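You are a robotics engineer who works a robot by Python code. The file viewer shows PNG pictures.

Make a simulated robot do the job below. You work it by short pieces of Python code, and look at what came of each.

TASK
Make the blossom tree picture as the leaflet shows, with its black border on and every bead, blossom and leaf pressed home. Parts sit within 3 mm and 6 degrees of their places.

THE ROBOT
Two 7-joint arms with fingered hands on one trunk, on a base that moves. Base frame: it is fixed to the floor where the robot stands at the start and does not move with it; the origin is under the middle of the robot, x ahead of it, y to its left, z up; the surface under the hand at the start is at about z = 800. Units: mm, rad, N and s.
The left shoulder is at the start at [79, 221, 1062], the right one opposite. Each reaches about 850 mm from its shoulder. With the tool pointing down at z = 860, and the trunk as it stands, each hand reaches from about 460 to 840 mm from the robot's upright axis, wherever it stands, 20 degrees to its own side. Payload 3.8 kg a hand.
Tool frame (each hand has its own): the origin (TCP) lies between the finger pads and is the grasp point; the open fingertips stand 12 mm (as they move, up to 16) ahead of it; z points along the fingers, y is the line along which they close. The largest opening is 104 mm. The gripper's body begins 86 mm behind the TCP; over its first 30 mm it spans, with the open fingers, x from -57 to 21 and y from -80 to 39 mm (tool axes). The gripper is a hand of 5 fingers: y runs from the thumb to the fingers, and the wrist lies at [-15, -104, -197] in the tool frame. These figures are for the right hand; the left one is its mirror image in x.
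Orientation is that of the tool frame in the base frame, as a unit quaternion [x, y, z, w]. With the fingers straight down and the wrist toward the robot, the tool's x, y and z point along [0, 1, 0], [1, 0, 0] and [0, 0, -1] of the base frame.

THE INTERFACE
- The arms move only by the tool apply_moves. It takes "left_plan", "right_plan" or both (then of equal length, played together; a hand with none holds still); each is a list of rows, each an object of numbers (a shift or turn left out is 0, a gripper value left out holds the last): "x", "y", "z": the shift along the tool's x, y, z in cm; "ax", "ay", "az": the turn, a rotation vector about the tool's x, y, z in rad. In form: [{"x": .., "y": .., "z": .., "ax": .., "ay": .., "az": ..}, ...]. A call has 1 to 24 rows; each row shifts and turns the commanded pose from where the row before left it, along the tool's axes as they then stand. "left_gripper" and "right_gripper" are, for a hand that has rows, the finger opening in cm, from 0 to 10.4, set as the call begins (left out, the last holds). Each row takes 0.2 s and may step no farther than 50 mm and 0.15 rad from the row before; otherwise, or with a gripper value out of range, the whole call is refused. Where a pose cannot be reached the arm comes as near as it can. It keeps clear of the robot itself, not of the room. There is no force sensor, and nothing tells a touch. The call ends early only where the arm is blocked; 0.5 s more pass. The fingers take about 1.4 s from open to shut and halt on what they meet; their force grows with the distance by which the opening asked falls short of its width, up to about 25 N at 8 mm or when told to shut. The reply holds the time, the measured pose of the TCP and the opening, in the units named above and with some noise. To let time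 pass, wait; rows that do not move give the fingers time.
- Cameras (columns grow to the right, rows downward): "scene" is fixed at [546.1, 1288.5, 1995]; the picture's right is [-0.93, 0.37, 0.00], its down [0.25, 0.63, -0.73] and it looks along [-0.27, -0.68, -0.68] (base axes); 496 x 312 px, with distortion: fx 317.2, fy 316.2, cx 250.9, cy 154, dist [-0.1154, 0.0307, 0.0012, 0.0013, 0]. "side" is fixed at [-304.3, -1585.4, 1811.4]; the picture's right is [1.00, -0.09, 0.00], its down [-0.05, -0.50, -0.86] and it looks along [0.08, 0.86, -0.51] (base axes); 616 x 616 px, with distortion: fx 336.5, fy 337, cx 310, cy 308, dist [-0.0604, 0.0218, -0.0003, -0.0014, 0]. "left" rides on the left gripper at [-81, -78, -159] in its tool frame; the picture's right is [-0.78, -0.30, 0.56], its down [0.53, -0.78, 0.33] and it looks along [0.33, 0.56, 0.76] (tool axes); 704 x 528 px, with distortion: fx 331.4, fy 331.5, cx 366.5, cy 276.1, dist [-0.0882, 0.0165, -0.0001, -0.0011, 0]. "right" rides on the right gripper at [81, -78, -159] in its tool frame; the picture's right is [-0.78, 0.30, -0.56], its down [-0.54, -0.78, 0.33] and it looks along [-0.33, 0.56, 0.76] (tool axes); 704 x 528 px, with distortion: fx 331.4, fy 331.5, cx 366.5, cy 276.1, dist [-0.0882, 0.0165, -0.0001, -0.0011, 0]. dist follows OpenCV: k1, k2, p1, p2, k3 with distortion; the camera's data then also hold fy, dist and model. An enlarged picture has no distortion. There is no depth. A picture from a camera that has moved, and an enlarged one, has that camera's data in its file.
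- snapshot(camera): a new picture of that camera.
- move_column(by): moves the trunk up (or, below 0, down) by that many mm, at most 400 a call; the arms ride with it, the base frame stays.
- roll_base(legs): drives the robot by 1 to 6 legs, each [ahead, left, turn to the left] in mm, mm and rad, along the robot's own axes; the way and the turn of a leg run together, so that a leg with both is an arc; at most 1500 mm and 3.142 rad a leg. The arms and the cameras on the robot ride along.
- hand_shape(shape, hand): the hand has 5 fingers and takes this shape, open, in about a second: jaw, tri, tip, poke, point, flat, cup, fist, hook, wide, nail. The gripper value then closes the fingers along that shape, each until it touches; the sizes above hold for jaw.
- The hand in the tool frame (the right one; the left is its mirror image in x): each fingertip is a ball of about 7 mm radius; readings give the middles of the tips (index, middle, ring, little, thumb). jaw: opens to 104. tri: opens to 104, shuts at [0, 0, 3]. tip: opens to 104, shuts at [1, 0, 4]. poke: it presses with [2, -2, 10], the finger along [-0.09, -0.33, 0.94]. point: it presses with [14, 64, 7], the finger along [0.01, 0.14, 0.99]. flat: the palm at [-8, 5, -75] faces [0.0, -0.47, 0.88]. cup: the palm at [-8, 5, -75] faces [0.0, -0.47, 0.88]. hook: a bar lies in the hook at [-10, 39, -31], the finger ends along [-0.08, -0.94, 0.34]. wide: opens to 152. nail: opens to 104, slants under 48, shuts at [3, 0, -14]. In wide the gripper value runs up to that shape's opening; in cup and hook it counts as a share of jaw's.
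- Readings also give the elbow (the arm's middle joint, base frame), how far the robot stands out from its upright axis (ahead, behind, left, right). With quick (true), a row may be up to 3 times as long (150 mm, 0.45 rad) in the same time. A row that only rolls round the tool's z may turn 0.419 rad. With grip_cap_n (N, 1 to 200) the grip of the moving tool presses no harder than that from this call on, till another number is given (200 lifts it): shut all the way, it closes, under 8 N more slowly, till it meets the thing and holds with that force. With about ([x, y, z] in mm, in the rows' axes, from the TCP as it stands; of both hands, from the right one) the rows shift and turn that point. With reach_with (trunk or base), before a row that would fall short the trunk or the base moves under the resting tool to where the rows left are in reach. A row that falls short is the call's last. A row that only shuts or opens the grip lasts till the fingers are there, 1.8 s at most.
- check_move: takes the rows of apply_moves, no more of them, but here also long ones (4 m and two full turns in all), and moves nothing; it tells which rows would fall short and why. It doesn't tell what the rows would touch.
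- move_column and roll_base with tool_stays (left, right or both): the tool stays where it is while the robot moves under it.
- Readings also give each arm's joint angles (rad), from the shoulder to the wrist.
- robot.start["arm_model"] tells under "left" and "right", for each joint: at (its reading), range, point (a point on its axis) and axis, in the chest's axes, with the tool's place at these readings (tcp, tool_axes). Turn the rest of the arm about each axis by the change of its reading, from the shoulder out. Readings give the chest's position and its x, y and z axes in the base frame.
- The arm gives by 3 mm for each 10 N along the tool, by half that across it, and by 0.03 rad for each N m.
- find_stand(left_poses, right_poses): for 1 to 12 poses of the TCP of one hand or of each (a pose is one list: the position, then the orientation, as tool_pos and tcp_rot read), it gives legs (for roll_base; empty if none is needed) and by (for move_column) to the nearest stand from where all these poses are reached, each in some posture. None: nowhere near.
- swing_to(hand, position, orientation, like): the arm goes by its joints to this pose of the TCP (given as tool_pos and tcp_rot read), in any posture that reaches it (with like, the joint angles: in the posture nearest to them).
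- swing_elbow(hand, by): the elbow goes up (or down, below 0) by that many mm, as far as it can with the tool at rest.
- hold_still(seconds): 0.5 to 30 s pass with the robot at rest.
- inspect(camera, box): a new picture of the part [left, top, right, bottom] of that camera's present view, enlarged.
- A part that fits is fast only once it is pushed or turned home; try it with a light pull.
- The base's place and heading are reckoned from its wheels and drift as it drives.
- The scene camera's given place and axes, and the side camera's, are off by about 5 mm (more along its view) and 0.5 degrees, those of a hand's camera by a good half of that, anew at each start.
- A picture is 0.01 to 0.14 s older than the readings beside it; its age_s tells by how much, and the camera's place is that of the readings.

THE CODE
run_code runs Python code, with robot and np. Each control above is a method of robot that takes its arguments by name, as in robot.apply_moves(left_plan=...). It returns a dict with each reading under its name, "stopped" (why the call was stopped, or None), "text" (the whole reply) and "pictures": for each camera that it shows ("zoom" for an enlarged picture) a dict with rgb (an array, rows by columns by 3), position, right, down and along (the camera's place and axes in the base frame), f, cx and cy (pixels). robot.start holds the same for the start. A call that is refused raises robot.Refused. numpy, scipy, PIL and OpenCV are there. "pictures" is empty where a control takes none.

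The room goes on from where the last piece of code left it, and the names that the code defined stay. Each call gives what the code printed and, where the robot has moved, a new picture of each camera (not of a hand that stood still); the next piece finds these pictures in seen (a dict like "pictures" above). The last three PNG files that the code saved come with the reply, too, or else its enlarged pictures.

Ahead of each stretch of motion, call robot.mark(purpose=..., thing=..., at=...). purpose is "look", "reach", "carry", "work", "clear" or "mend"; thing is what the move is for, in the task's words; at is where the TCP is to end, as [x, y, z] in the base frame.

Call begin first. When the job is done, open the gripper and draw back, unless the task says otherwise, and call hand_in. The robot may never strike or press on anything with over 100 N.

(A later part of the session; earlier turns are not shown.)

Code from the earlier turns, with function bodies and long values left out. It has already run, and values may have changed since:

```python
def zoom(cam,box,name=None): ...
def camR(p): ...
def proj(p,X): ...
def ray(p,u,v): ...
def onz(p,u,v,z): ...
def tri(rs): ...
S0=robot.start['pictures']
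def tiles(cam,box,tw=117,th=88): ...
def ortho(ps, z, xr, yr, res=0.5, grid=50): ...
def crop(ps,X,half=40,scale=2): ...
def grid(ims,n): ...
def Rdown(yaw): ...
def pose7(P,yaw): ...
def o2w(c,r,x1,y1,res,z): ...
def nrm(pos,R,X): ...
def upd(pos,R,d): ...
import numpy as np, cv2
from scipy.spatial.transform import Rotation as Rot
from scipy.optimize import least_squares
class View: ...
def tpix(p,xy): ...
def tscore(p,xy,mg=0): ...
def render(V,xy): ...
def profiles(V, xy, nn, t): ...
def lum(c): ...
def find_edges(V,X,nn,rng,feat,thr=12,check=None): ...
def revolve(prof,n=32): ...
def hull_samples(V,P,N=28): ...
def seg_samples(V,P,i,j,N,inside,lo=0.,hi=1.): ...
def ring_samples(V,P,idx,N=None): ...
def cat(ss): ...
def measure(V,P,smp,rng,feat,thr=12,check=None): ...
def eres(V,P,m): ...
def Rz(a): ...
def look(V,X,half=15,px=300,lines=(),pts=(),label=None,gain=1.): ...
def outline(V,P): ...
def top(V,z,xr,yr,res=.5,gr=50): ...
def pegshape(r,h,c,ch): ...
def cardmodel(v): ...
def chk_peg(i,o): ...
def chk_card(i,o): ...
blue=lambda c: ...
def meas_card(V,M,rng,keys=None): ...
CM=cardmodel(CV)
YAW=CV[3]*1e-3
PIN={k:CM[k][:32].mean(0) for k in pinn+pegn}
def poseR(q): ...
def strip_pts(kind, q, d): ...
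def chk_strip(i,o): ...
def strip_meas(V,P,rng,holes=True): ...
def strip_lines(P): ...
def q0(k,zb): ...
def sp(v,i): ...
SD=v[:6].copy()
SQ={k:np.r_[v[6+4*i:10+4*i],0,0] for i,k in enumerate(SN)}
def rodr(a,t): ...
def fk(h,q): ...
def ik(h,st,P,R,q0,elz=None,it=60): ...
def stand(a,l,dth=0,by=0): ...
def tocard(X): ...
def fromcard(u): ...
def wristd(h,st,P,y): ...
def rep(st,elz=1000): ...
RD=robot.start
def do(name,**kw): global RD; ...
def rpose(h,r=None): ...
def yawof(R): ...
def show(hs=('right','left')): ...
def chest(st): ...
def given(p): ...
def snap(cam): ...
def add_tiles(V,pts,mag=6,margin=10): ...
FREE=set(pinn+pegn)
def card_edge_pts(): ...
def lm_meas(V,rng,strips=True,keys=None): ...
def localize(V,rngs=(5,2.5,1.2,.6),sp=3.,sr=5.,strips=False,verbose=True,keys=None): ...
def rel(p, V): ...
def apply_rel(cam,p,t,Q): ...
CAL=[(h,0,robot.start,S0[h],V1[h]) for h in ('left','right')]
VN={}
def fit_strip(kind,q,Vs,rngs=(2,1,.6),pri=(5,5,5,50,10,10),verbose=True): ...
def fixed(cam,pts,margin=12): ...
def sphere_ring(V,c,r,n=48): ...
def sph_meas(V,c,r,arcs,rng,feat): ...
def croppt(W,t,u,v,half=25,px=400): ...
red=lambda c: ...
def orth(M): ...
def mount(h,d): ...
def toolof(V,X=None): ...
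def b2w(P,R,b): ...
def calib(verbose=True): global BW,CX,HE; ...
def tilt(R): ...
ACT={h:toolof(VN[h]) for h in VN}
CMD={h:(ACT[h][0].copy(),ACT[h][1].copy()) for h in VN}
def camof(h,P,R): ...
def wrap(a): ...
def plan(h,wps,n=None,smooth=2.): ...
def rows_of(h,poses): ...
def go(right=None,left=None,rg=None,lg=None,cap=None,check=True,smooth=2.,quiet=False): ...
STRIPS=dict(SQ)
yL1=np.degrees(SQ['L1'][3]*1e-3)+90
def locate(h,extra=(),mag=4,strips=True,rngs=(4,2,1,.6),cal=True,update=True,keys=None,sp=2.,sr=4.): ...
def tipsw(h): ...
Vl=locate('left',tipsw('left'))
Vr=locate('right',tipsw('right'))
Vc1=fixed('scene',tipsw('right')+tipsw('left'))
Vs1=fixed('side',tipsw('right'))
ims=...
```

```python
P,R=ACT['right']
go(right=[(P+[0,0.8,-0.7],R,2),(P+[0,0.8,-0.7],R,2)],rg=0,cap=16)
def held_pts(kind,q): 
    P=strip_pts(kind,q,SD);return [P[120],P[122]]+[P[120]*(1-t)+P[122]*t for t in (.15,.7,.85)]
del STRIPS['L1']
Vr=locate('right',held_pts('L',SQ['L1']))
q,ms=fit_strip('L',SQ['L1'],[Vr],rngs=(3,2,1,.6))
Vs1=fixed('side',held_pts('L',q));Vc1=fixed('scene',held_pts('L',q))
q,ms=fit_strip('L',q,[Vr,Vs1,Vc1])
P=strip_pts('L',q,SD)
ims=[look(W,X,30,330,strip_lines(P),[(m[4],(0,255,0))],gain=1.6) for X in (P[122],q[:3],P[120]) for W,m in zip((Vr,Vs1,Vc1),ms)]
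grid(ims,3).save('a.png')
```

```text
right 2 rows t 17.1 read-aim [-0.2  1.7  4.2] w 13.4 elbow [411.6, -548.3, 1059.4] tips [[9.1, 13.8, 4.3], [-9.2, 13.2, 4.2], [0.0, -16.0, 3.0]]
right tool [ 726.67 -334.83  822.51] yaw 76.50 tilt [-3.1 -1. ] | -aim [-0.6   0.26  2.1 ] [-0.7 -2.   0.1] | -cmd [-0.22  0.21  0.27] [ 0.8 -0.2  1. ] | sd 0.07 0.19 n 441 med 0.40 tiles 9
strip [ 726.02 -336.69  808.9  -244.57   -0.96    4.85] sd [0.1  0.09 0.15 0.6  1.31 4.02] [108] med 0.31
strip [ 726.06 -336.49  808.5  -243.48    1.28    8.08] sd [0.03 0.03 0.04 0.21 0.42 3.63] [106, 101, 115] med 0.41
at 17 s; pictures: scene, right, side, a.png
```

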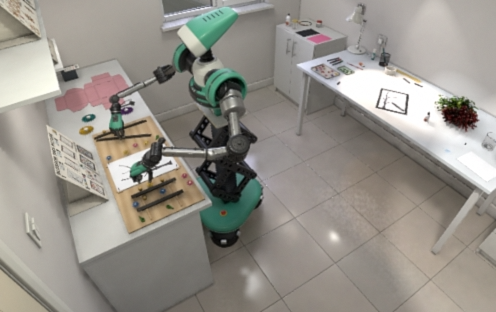

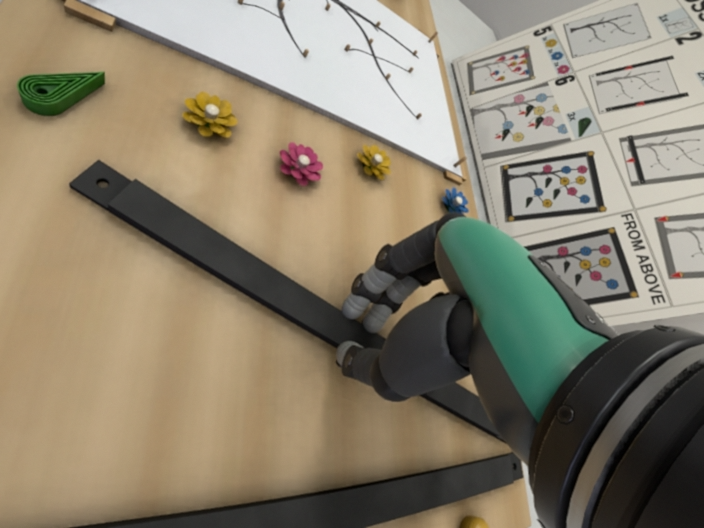

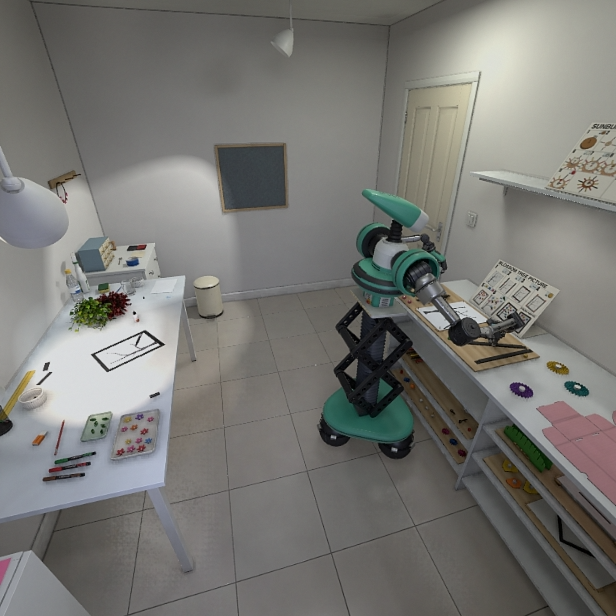

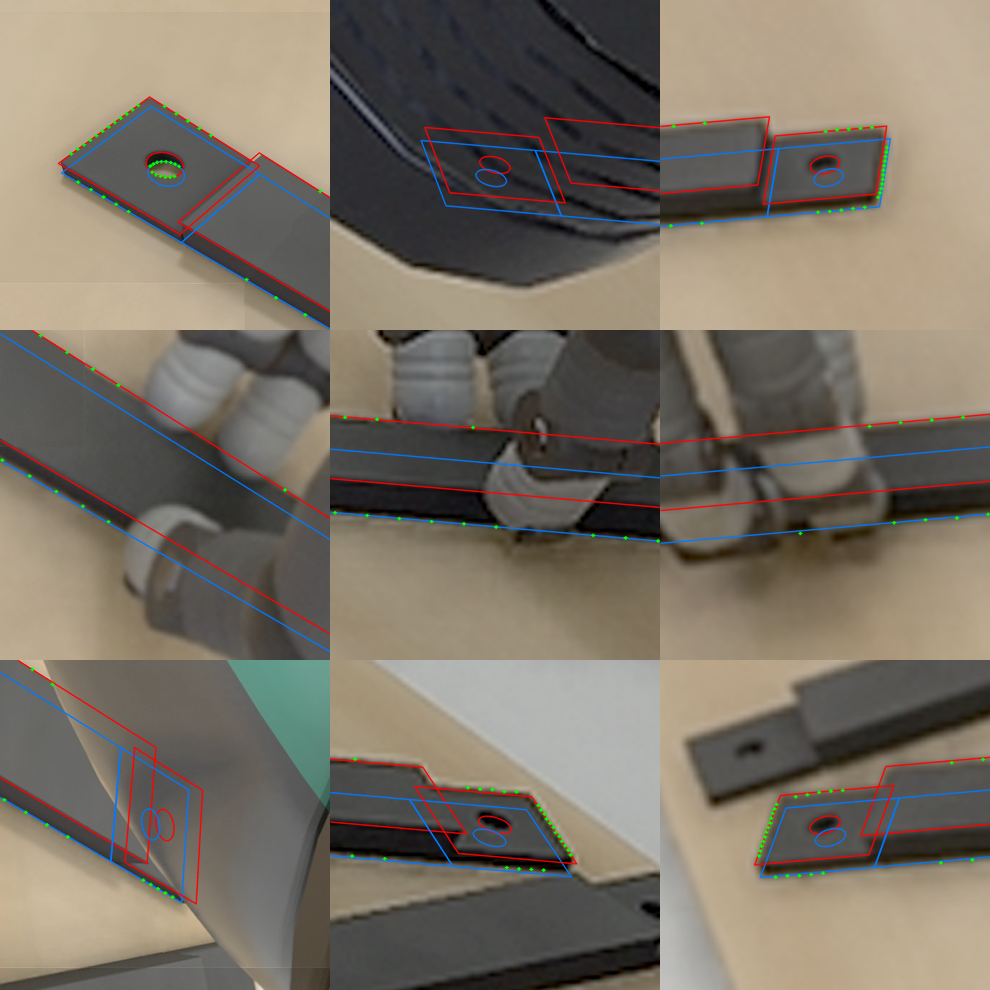

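```python
add_tiles(Vr,[ACT['right'][0]-[0,0,5]],6,margin=35)
sph=lambda W:[(sphere_ring(W,t,r_),(255,0,0)) for t,r_ in zip(tipsw('right'),(6.8,6.8,7.9))]
Vs1=fixed('side',[ACT['right'][0]]);Vc1=fixed('scene',[ACT['right'][0]])
ims=[look(W,ACT['right'][0]-[0,0,5],28,420,gain=1.8) for W in (Vr,Vs1,Vc1)]+[look(W,ACT['right'][0]-[0,0,5],28,420,sph(W)+strip_lines(P),gain=1.8) for W in (Vr,Vs1,Vc1)]
grid(ims,3).save('a.png');print(RD['text'])
print(tpix(S0['left'],Vl.n(ACT['right'][0])))
```

```text
clock: 17.1
left_tool_pos: [634.5, 221.5, 962.5]
left_tcp_rot: [0.864, 0.504, 0.001, 0.001]
left_width: 34.7
left_shape: tri
left_fingertips: [[-8.8, 24.7, 3.8], [8.1, 24.1, 4.3], [25.0, -7.1, -55.5], [37.1, -7.8, -61.8], [-0.1, -25.3, 3.8]]
left_joint angles: [0.648, 1.093, -0.543, 1.784, 1.375, -1.112, -0.291]
left_elbow: [229.7, 339.2, 1116.0]
right_tool_pos: [726.5, -330.7, 826.3]
right_tcp_rot: [0.113, 0.994, 0.001, -0.003]
right_width: 13.4
right_shape: tri
right_fingertips: [[9.1, 13.8, 4.3], [-9.2, 13.2, 4.2], [-25.1, -6.2, -58.0], [-35.9, -8.2, -63.0], [0.0, -16.0, 3.0]]
right_joint angles: [0.536, 0.862, -0.553, 1.428, 1.508, -1.157, -1.056]
right_elbow: [411.6, -548.3, 1059.4]
right joints allow a turn about the tool's z of: [2.793, -2.094]
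trunk travel left (down, up): [-300.0, 157.0]
robot x, y, heading: [191.9, -144.7, 0.191]
stands out: [566.0, 364.0, 550.0, 506.0]
chest position: [178.4, -151.1, 1228.8]
chest axes: [[0.9804, 0.1858, -0.0661], [-0.1862, 0.9825, -0.0001], [0.0649, 0.0124, 0.9978]]
[633.98 -85.77]
at 17 s; pictures: a.png
```

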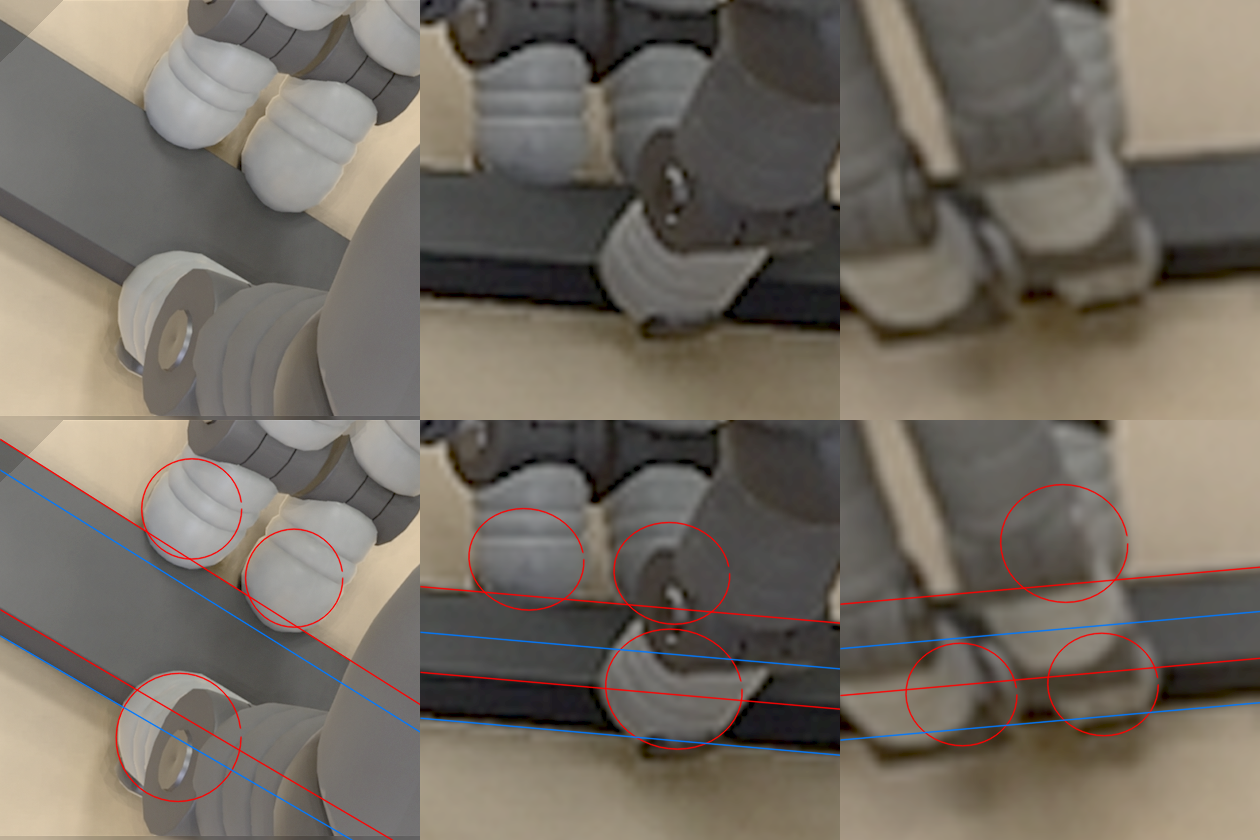

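```python
def rel_strip(h,q):
    P,R=ACT[h];return R.T@(q[:3]-P),R.T@poseR(q)
def q_of(Pw,Rw):
    yaw=np.arctan2(Rw[1,0],Rw[0,0]);rv=Rot.from_matrix(Rz(yaw).T@Rw).as_rotvec()
    return np.r_[Pw,yaw*1e3,rv[1]*1e3,rv[0]*1e3]
def q_pred(h): P,R=ACT[h];return q_of(P+R@HELD[0],R@HELD[1])
HELD=rel_strip('right',q);print(HELD[0])
robot.mark(purpose='carry',thing='first long border strip',at=[631,61,838])
P,R=ACT['right']
go(right=[(P+[0,0,12],R,5)])
Vr=locate('right',held_pts('L',q_pred('right')))
qp=q_pred('right');print('pred',qp)
Vs1=fixed('side',held_pts('L',qp));Vc1=fixed('scene',held_pts('L',qp))
q,ms=fit_strip('L',qp,[Vr,Vs1,Vc1],rngs=(4,2,1,.6),pri=(5,5,5,50,50,100))
P=strip_pts('L',q,SD)
ims=[look(W,X,30,330,strip_lines(P),[(m[4],(0,255,0))],gain=1.6) for X in (P[122],q[:3],P[120]) for W,m in zip((Vr,Vs1,Vc1),ms)]
grid(ims,3).save('a.png')
```

```text
[ 0.17 -1.73 14.01]
right 5 rows t 18.4 read-aim [-2.  -0.1  0.1] w 10.1 elbow [411.3, -549.7, 1060.9] tips [[6.6, 8.2, 2.3], [-9.2, 10.7, 4.1], [-0.2, -10.6, 1.2]]
right tool [ 726.27 -335.56  832.81] yaw 76.46 tilt [-4.3 -0.7] | -aim [-0.39 -0.73 -1.7 ] [ 0.3  1.2 -0.7] | -cmd [-0.62 -0.53 -1.43] [1.1 1.  0.2] | sd 0.07 0.19 n 475 med 0.43 tiles 10
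pred [ 725.64 -337.22  818.8  -244.19    2.55    8.07]
strip [ 725.93 -337.76  816.04 -201.85   -1.2   -68.97] sd [0.03 0.03 0.04 0.22 0.44 4.05] [100, 75, 123] med 0.36
at 18 s; pictures: scene, right, side, a.png
```

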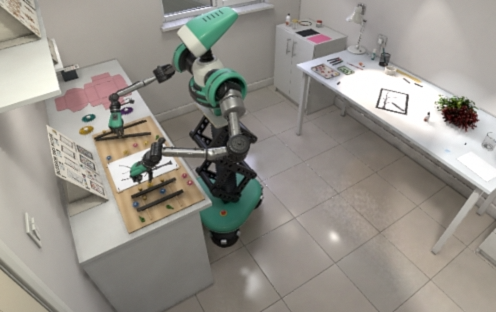

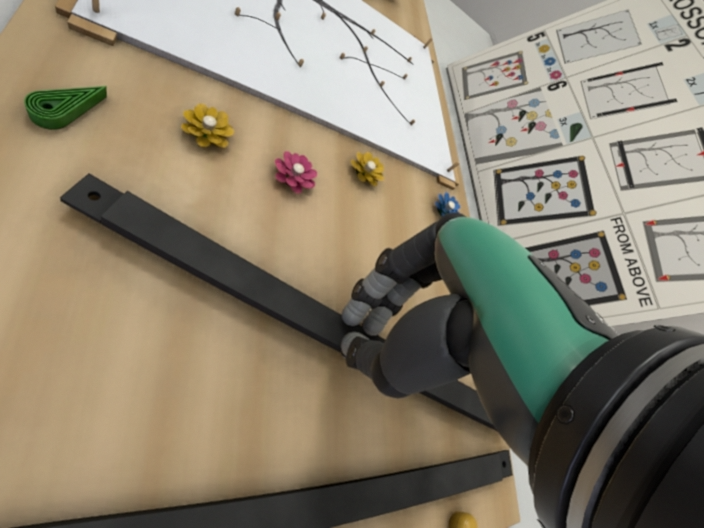

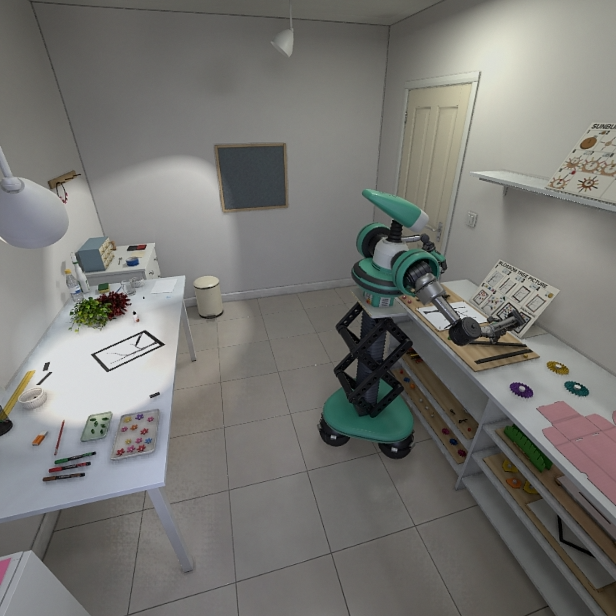

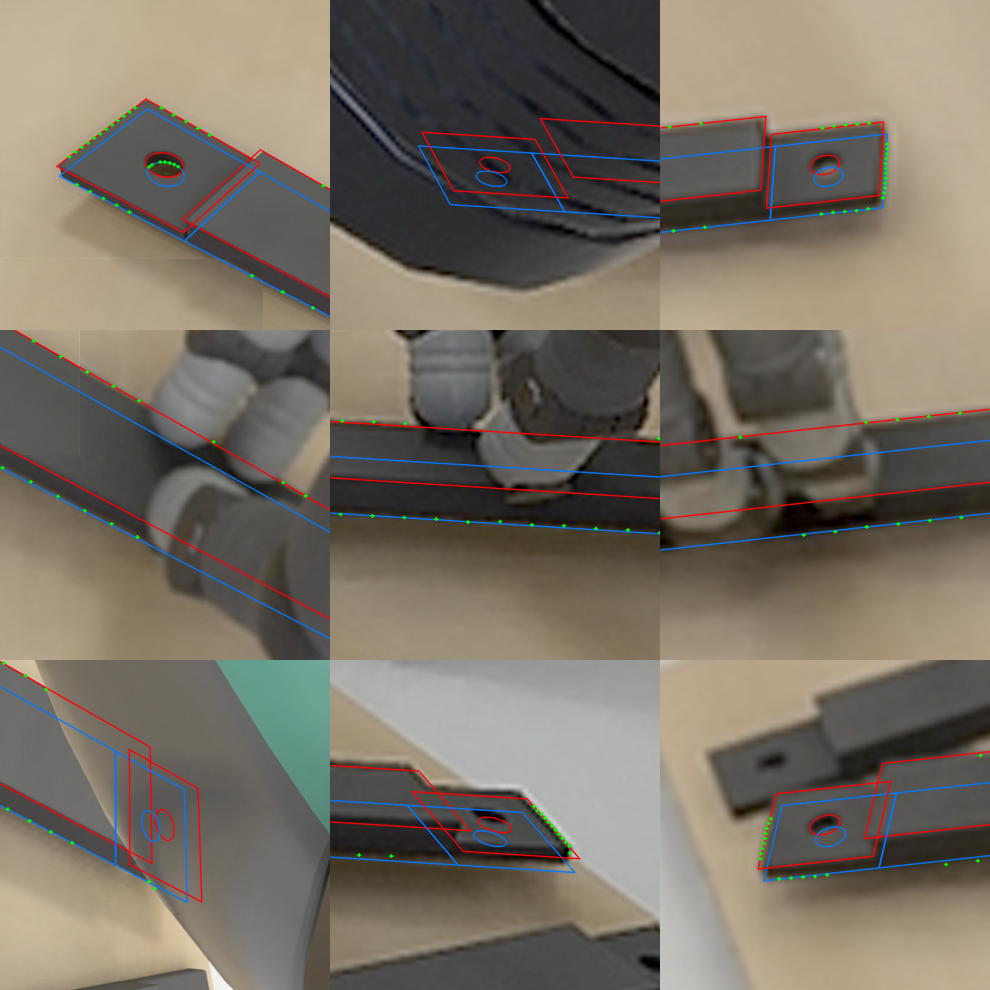

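```python
Vr=locate('right',held_pts('L',q),cal=False)
Vs1=fixed('side',held_pts('L',q));Vc1=fixed('scene',held_pts('L',q))
for W in (Vr,Vs1,Vc1): print(W.cam,W.tiles[-1]['age_s'])
q2,ms=fit_strip('L',q,[Vr,Vs1,Vc1],rngs=(4,2,1,.6),pri=(5,5,5,50,50,100))
P=strip_pts('L',q2,SD)
ims=[look(W,X,30,330,strip_lines(P),[(m[4],(0,255,0))],gain=1.6) for X in (P[122],q2[:3],P[120]) for W,m in zip((Vr,Vs1,Vc1),ms)]
grid(ims,3).save('a.png')
```

```text
right tool [ 726.26 -335.56  832.83] yaw 76.46 tilt [-4.1 -0.7] | -aim [-0.01 -0.    0.02] [-0.  -0.2 -0.1] | -cmd [-0.63 -0.53 -1.41] [1.1 0.8 0.2] | sd 0.07 0.19 n 474 med 0.41 tiles 10
right 0.022
side 0.106
scene 0.065
strip [ 725.92 -337.73  816.07 -201.7    -1.37  -65.59] sd [0.03 0.03 0.04 0.22 0.44 3.84] [100, 79, 123] med 0.40
at 18 s; pictures: a.png
```

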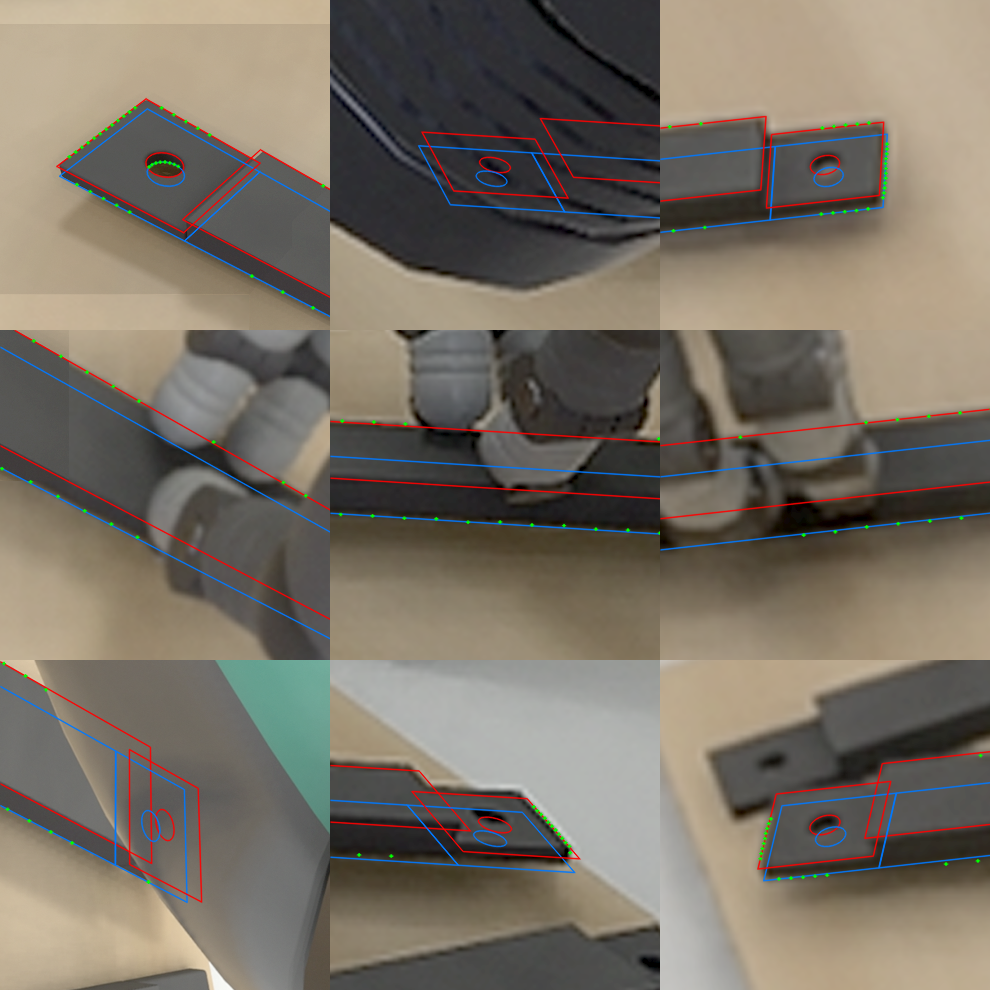

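```python
robot.mark(purpose='mend',thing='first long border strip',at=[726,-335,836])
P,R=ACT['right']
go(right=[(P+[0,0,3],R,3)],rg=40)
do('hand_shape',shape='nail',hand='right');print(RD['right_fingertips'],RD['right_width'])
go(right=[],rg=30)
Vr=locate('right',held_pts('L',q)+tipsw('right'),cal=False)
Vs1=fixed('side',held_pts('L',q)+tipsw('right'));Vc1=fixed('scene',held_pts('L',q)+tipsw('right'))
q0_=q.copy();q0_[2]=808.7;q0_[4:]=0
q,ms=fit_strip('L',q0_,[Vr,Vs1,Vc1],rngs=(8,4,2,1,.6),pri=(5,5,.1,50,.1,.1))
P=strip_pts('L',q,SD)
sph=lambda W,h='right':[(sphere_ring(W,t,r_),(255,0,0)) for t,r_ in zip(tipsw(h),(6.8,6.8,7.9))]
ims=[look(W,ACT['right'][0]+[0,0,5],40,420,gain=1.8) for W in (Vr,Vs1,Vc1)]+[look(W,ACT['right'][0]+[0,0,5],40,420,sph(W)+strip_lines(P),gain=1.8) for W in (Vr,Vs1,Vc1)]
grid(ims,3).save('a.png')
```

```text
right 2 rows t 19.3 read-aim [-0.6  1.2  1.5] w 36.3 elbow [408.3, -555.2, 1062.1] tips [[8.8, 25.7, 4.0], [-9.3, 26.9, 4.4], [0.2, -27.5, 4.0]]
[[-0.4, 58.1, 2.0], [-8.9, -2.8, -43.8], [-24.6, -7.4, -56.6], [-36.1, -8.1, -61.6], [-0.5, -58.6, 1.3]] 89.1
right 1 rows t 22.1 read-aim [-0.5  1.   1. ] w 30.5 elbow [408.3, -555.2, 1062.1] tips [[1.4, 21.8, -14.0], [-8.0, -3.5, -47.1], [2.5, -22.7, -15.4]]
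right tool [ 725.73 -334.98  836.16] yaw 76.48 tilt [-4.3 -0.5] | -aim [-0.53  0.58  0.33] [0.2 0.2 0.4] | -cmd [-1.16  0.05 -1.08] [1.3 1.  0.6] | sd 0.07 0.18 n 490 med 0.39 tiles 12
strip [ 726.02 -336.42  808.57 -201.06   -0.      0.  ] sd [0.02 0.02 0.04 0.1  0.1  0.1 ] [119, 108, 124] med 0.61
at 22 s; pictures: scene, right, side, a.png
```

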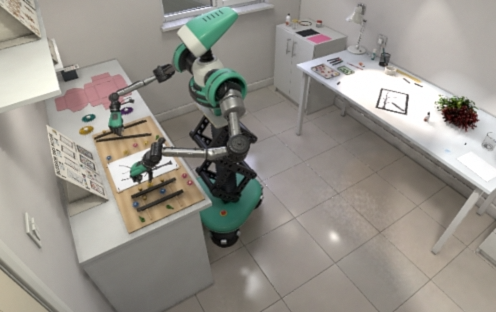

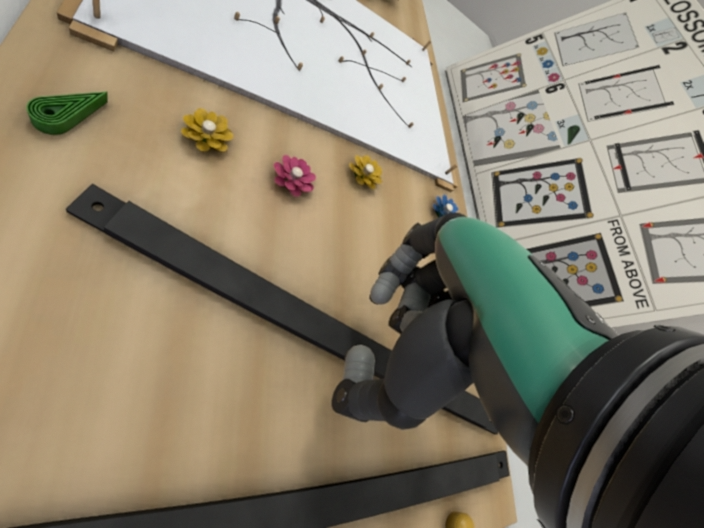

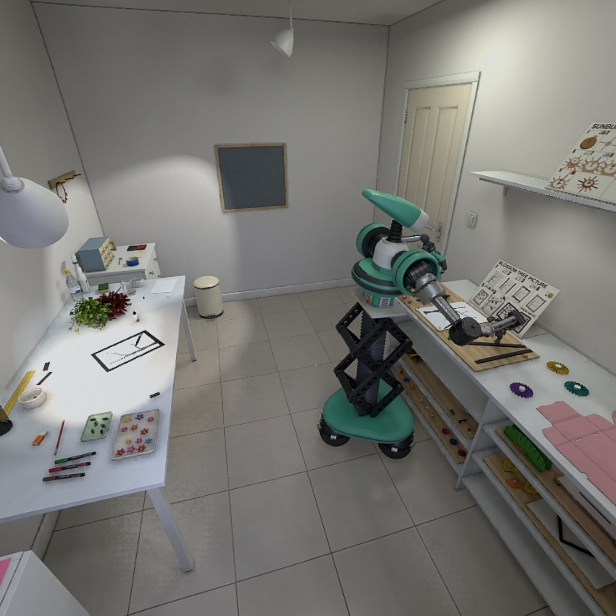

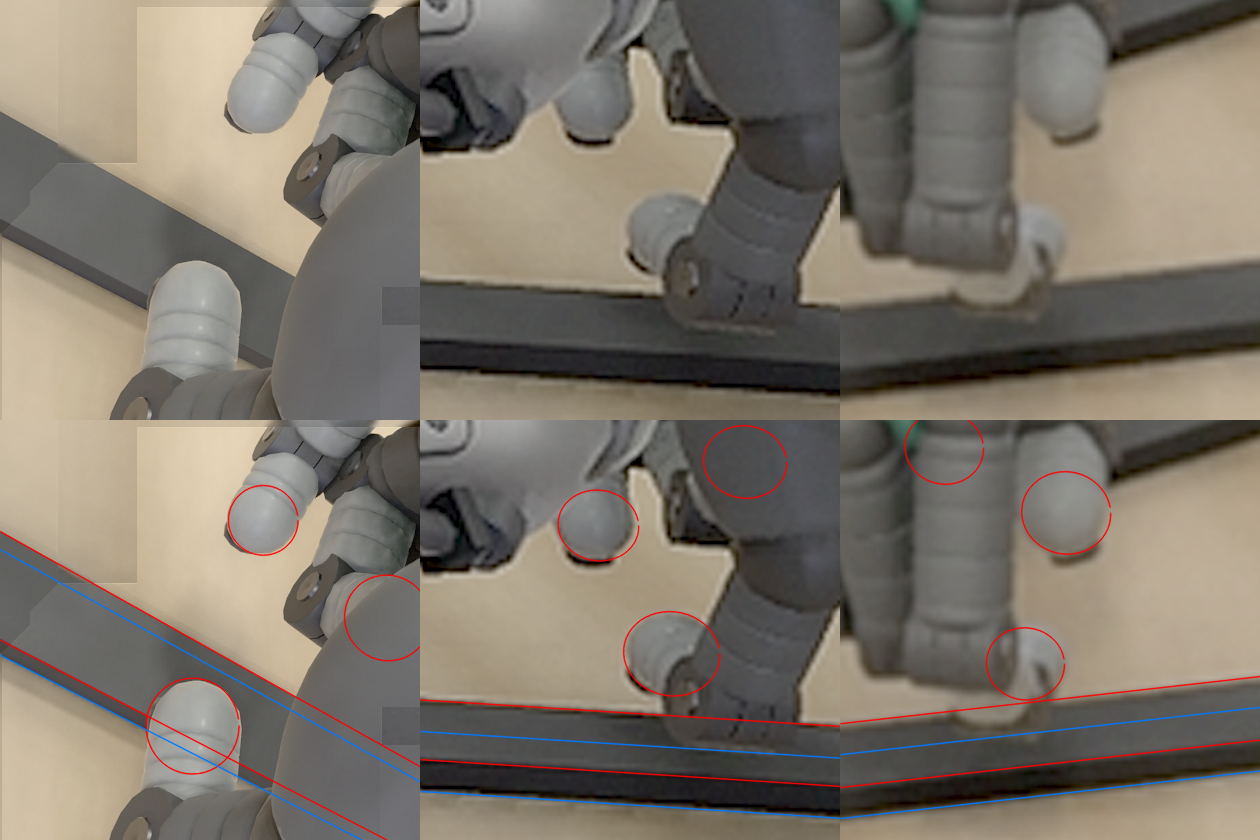

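```python
SQ['L1']=q.copy();yL1=np.degrees(q[3]*1e-3)+90
G=np.r_[q[:2],0]-Rdown(yL1)@[2,0,0];G[2]=802.5
robot.mark(purpose='mend',thing='first long border strip',at=[float(a) for a in G.round(0)])
go(right=[(G+[0,0,14],yL1,10),(G,yL1,6)])
Vr=locate('right',held_pts('L',q)+tipsw('right'),cal=False)
Vs1=fixed('side',tipsw('right')[::2]);Vc1=fixed('scene',tipsw('right')[::2])
sph=lambda W,h='right':[(sphere_ring(W,t,r_),(255,0,0)) for t,r_ in zip(tipsw(h)[::2],(6.8,7.9))]
ims=[look(W,q[:3]+[0,0,5],35,420,gain=1.8) for W in (Vr,Vs1,Vc1)]+[look(W,q[:3]+[0,0,5],35,420,sph(W)+strip_lines(P),gain=1.8) for W in (Vr,Vs1,Vc1)]
grid(ims,3).save('a.png');print(np.array(tipsw('right')))
```

```text
right 7 rows t 23.8 read-aim [1.3 0.7 2.3] w 30.7 elbow [412.9, -538.7, 1050.3] tips [[1.4, 21.8, -14.0], [-8.7, -3.6, -46.7], [2.5, -22.7, -15.4]]
right tool [ 729.35 -336.95  803.58] yaw 78.27 tilt [ 1.4 -2.4] | -aim [ 1.37 -0.12  1.08] [-2.4 -1.4 -3.7] | -cmd [ 0.18 -0.03  0.  ] [-1.1 -0.4 -3.1] | sd 0.08 0.23 n 353 med 0.37 tiles 11
[[ 732.39 -315.28  817.54]
 [ 737.07 -342.13  850.31]
 [ 722.27 -358.63  819.03]]
at 24 s; pictures: scene, right, side, a.png
```

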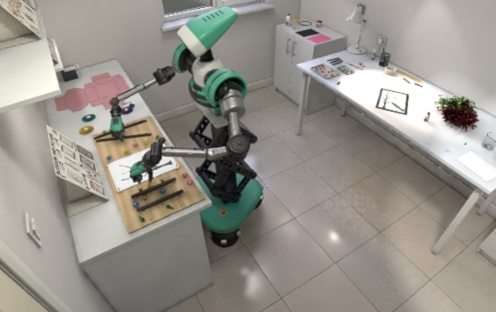

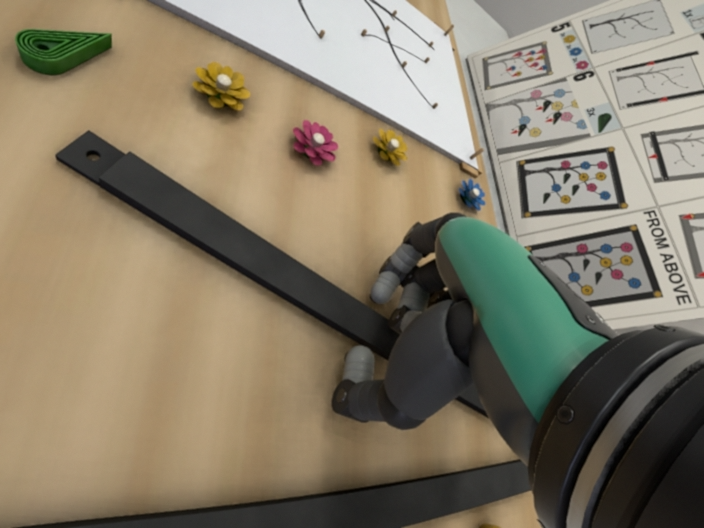

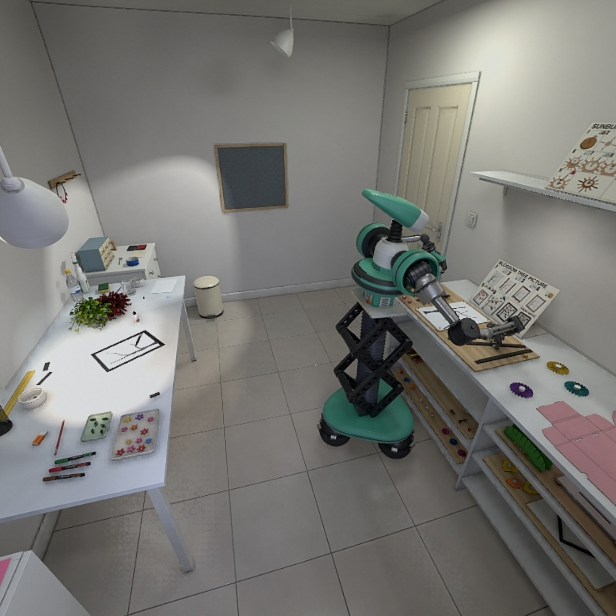

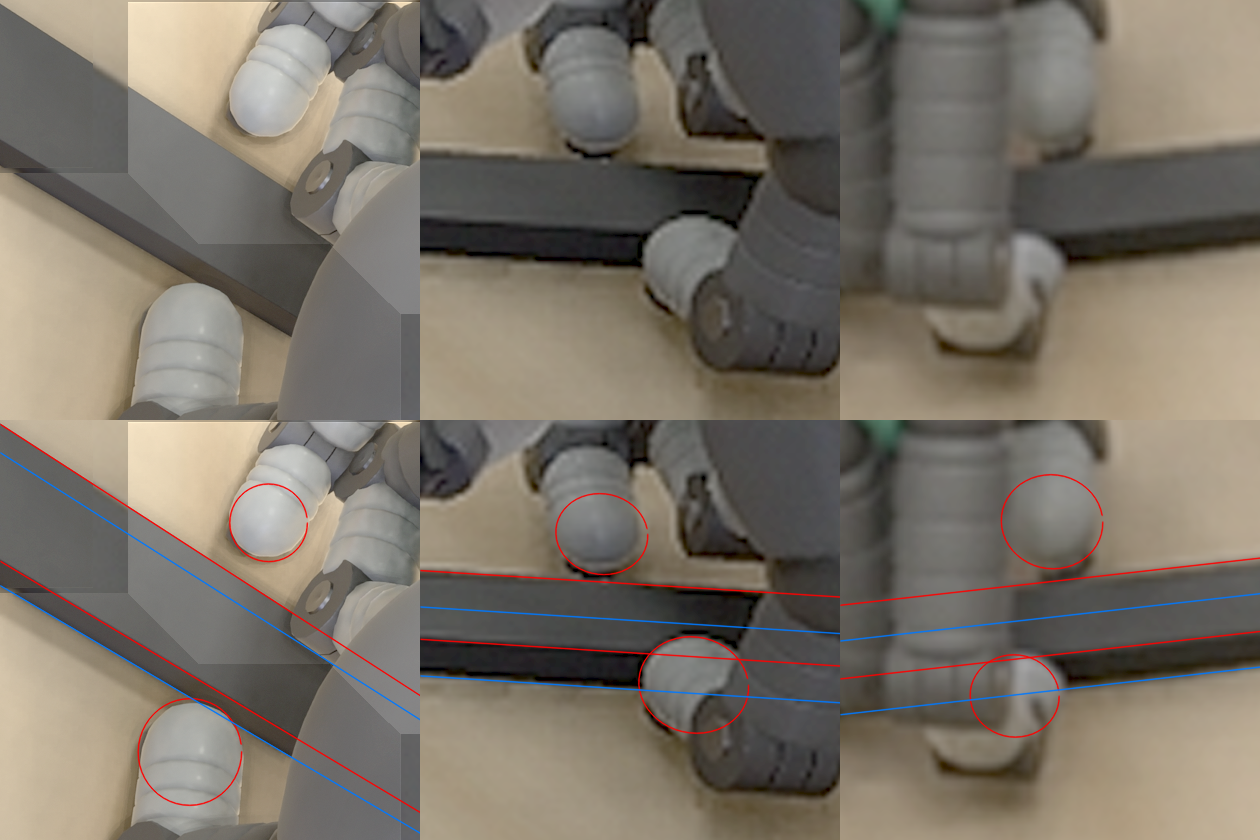

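```python
go(right=[],rg=0,cap=5)
Vr=locate('right',held_pts('L',q)+tipsw('right'),cal=False)
Vs1=fixed('side',held_pts('L',q)+tipsw('right')[::2]);Vc1=fixed('scene',held_pts('L',q)+tipsw('right')[::2])
q,ms=fit_strip('L',q,[Vr,Vs1,Vc1],rngs=(4,2,1,.6),pri=(5,5,5,50,50,100))
P=strip_pts('L',q,SD)
ims=[look(W,q[:3]+[0,0,5],30,420,gain=1.8) for W in (Vr,Vs1,Vc1)]+[look(W,q[:3]+[0,0,5],30,420,sph(W)+strip_lines(P),gain=1.8) for W in (Vr,Vs1,Vc1)]
grid(ims,3).save('a.png');print(np.array(tipsw('right')))
```

```text
right 1 rows t 25.3 read-aim [0.  0.8 1.1] w 16.0 elbow [412.9, -538.7, 1050.3] tips [[2.4, 14.9, -13.8], [-8.9, -3.8, -53.1], [3.7, -15.5, -15.0]]
right tool [ 729.49 -337.    803.41] yaw 78.24 tilt [ 1.2 -2.8] | -aim [ 0.14 -0.06 -0.18] [-0.4  0.2 -0.4] | -cmd [ 0.32 -0.09 -0.18] [-1.4 -0.2 -3.5] | sd 0.07 0.23 n 351 med 0.33 tiles 10
strip [ 725.5  -336.77  808.57 -208.82    0.6    17.9 ] sd [0.05 0.03 0.04 0.27 0.5  4.05] [96, 102, 112] med 0.61
[[ 730.16 -321.89  817.16]
 [ 737.36 -342.39  856.53]
 [ 722.69 -351.38  818.44]]
at 25 s; pictures: scene, right, side, a.png
```

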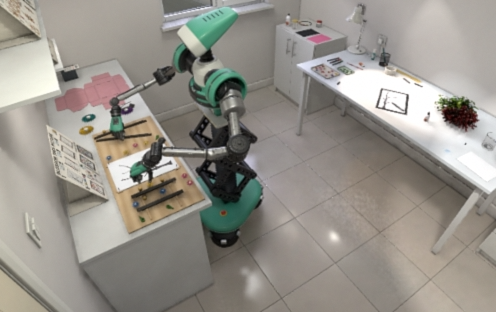

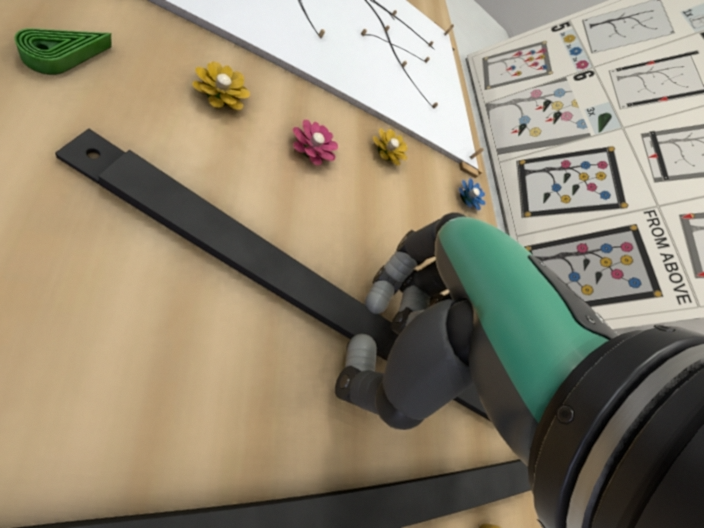

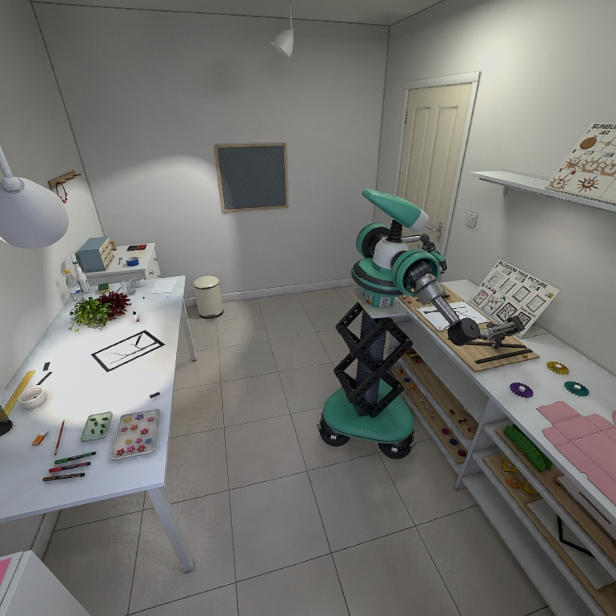

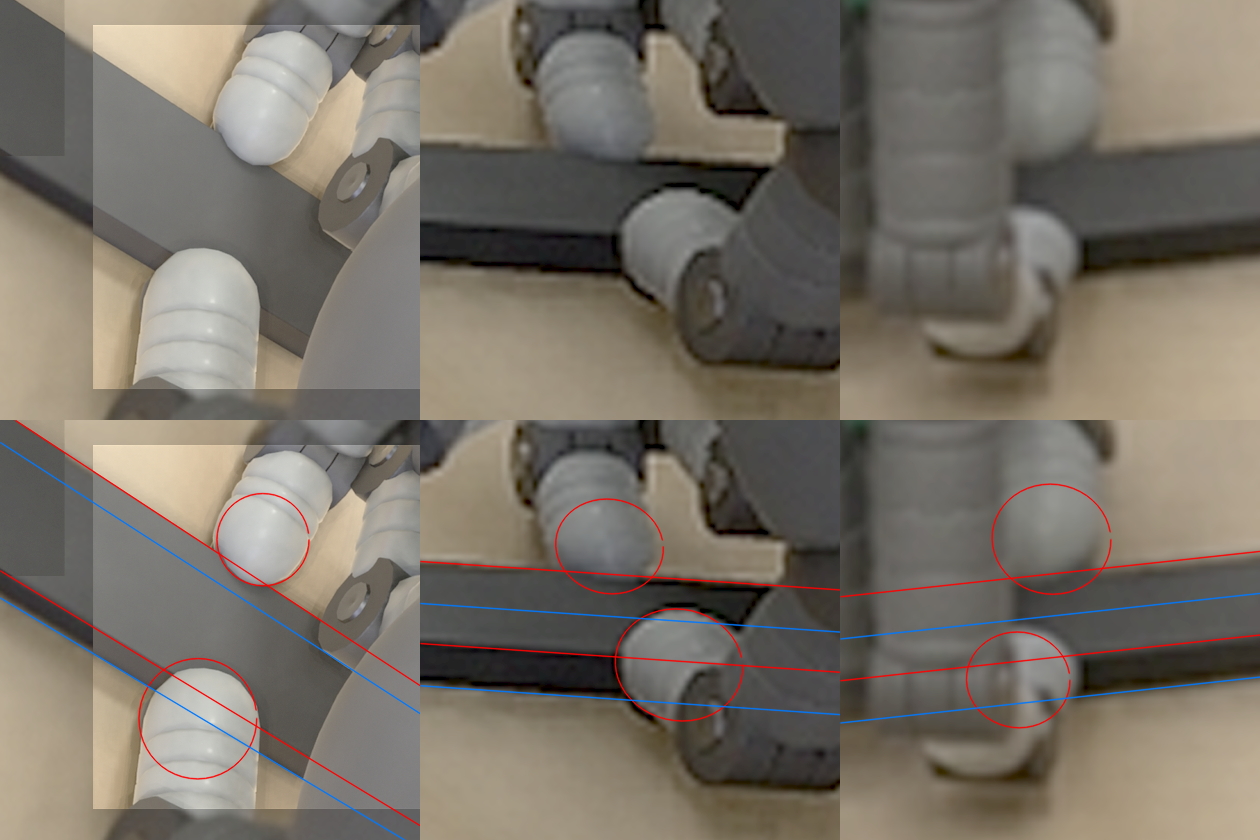

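```python
HELD=rel_strip('right',q);print(HELD[0])
robot.mark(purpose='carry',thing='first long border strip',at=[631,61,830])
P,R=ACT['right']
go(right=[(P+[0,0,14],R,5)])
def see_strip(h,kind,others=(),rngs=(4,2,1,.6),fixedcams=('side','scene'),save='a.png',pins=None):
    global HELD
    V=locate(h,held_pts(kind,q_pred(h)),cal=False);qp=q_pred(h);Vs=[V]
    for o in others:
        W=View(o,VN[o].pos,VN[o].R,[]);add_tiles(W,held_pts(kind,qp),6,22);Vs.append(W)
    Vs+=[fixed(c,held_pts(kind,qp)) for c in fixedcams]
    print('pred ',qp)
    q,ms=fit_strip(kind,qp,Vs,rngs=rngs,pri=(5,5,5,50,50,100));HELD=rel_strip(h,q);print('held',HELD[0],Rot.from_matrix(HELD[1]@np.diag([1,-1,-1])@np.diag([-1,-1,1]) if HELD[1][0,0]<0 else HELD[1]@np.diag([1,-1,-1])).as_rotvec()*1e3)
    P=strip_pts(kind,q,SD);print('hole bottoms',P[121],P[123])
    ex=lambda W:[(outline(W,CM[k]),(255,255,0)) for k in (pins or [])]
    ims=[look(W,X,22,300,strip_lines(P)+ex(W),[(m[4],(0,255,0))],W.cam,gain=1.6) for X in (P[122],q[:3],P[120]) for W,m in zip(Vs,ms)]
    grid(ims,len(Vs)).save(save);return q,Vs
q,Vs=see_strip('right','L')
```

```text
[ 3.94 -0.59 -5.17]
right 5 rows t 26.6 read-aim [-0.6  0.4 -0.7] w 15.3 elbow [412.9, -543.7, 1055.6] tips [[2.4, 14.9, -13.8], [-9.3, -3.4, -56.5], [3.7, -15.5, -15.0]]
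right tool [ 729.57 -336.93  816.77] yaw 78.25 tilt [ 1.4 -2.8] | -aim [ 0.09  0.08 -0.64] [ 0.  -0.2  0.1] | -cmd [ 0.4   0.01 -0.82] [-1.4 -0.4 -3.4] | sd 0.08 0.22 n 421 med 0.43 tiles 9
pred  [ 725.59 -336.69  821.93 -208.71    0.39   17.97]
strip [ 725.66 -336.63  821.76 -207.54  -11.42   18.06] sd [0.03 0.03 0.04 0.22 0.37 3.41] [98, 95, 106] med 0.26
held [ 3.88 -0.52 -5.  ] [-20.46  -9.48   2.5 ]
hole bottoms [ 879.28 -368.99  823.56] [ 572.04 -304.26  819.97]
at 27 s; pictures: scene, right, side, a.png
```

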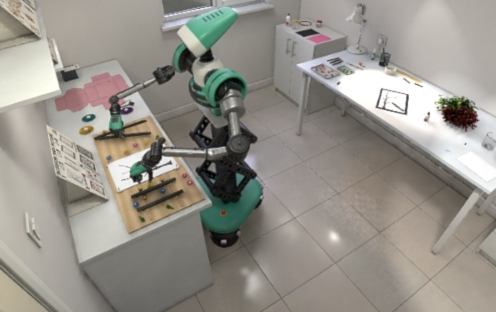

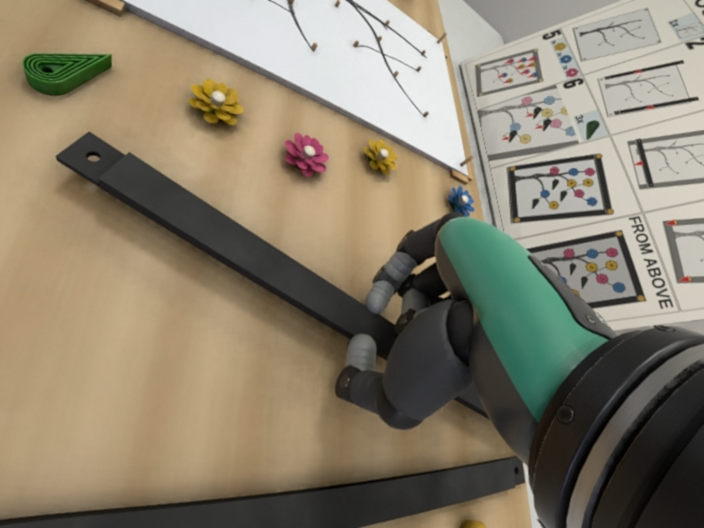

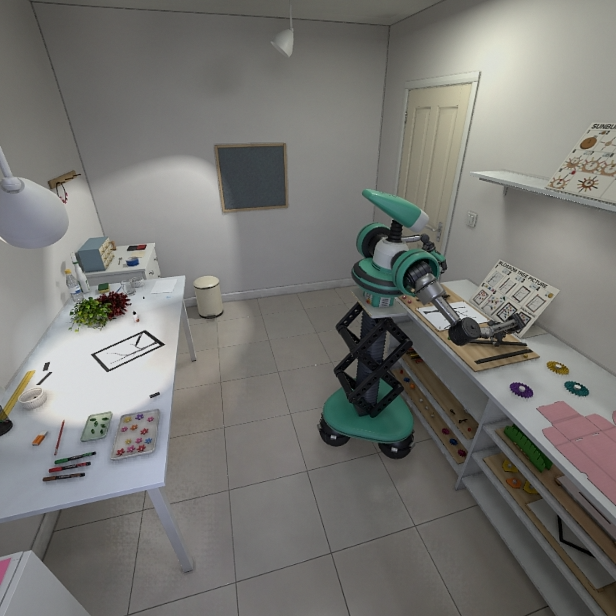

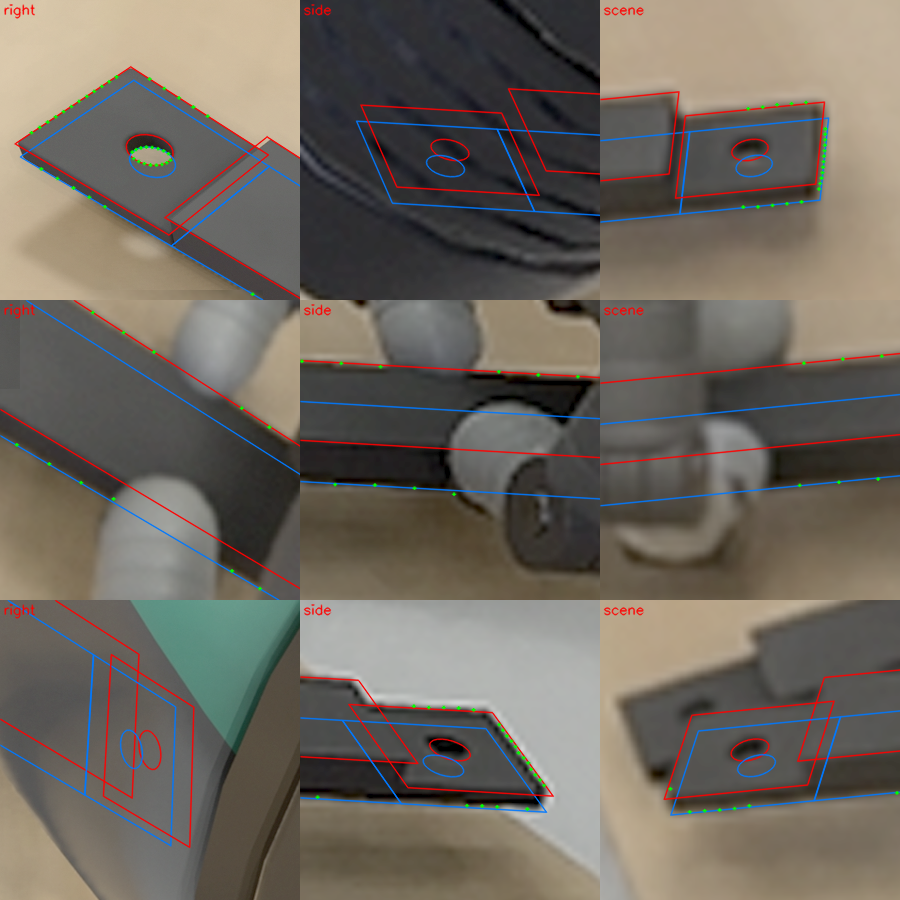

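```python
def tool_for(qt,keep_roll=True,h='right'):
    qt=np.array(qt,float)
    if keep_roll:
        # choose the strip's roll so that the tool's pinch axis stays level
        def f(r):
            qq=qt.copy();qq[5]=r[0];return [(poseR(qq)@HELD[1].T)[2,1]]
        qt[5]=least_squares(f,[0.]).x[0]
    R=poseR(qt)@HELD[1].T;return qt[:3]-R@HELD[0],R
cL=(PIN['TL']+PIN['BL'])/2;cR_=(PIN['TR']+PIN['BR'])/2
Pt,Rt=tool_for([cL[0],cL[1],843,YAW*1e3,0,0]);print(Pt,yawof(Rt),tilt(Rt))
P,R=ACT['right']
go(right=[(np.r_[P[:2],858],yawof(R),16),(np.r_[Pt[:2],858],yawof(Rt),32),(Pt,Rt,10)],smooth=3)
q,Vs=see_strip('right','L',others=['left'],rngs=(8,4,2,1,.6),pins=['TL','BL']);print(PIN['TL'],PIN['BL'])
```

```text
[634.36  62.49 837.96] 100.36425260088653 [-9.3 -1.7]
right 21 rows t 31.1 read-aim [-2.2  1.   2.1] w 15.3 elbow [478.2, -306.6, 1037.7] tips [[2.4, 14.9, -13.8], [-9.3, -3.4, -56.5], [3.7, -15.5, -15.0]]
right tool [631.96  63.99 840.07] yaw 100.39 tilt [-10.8   7.5] | -aim [-2.4   1.5   2.11] [9.2 1.5 0.5] | -cmd [-0.65  1.86  0.68] [ 7.8  1.2 -2.9] | sd 0.05 0.20 n 273 med 0.34 tiles 11
pred  [628.29  62.75 845.11 178.77  -0.14  29.8 ]
strip [628.5   62.66 845.1  176.86 -20.3   34.61] sd [0.02 0.01 0.02 0.13 0.19 3.08] [96, 69, 64, 84] med 0.57
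held [ 3.69 -0.64 -5.  ] [-25.23 -29.69   4.3 ]
hole bottoms [783.03  90.22 848.28] [473.97  35.09 841.91]
[785.19  89.14 814.4 ] [476.16  33.45 814.4 ]
at 31 s; pictures: scene, right, side, a.png
```

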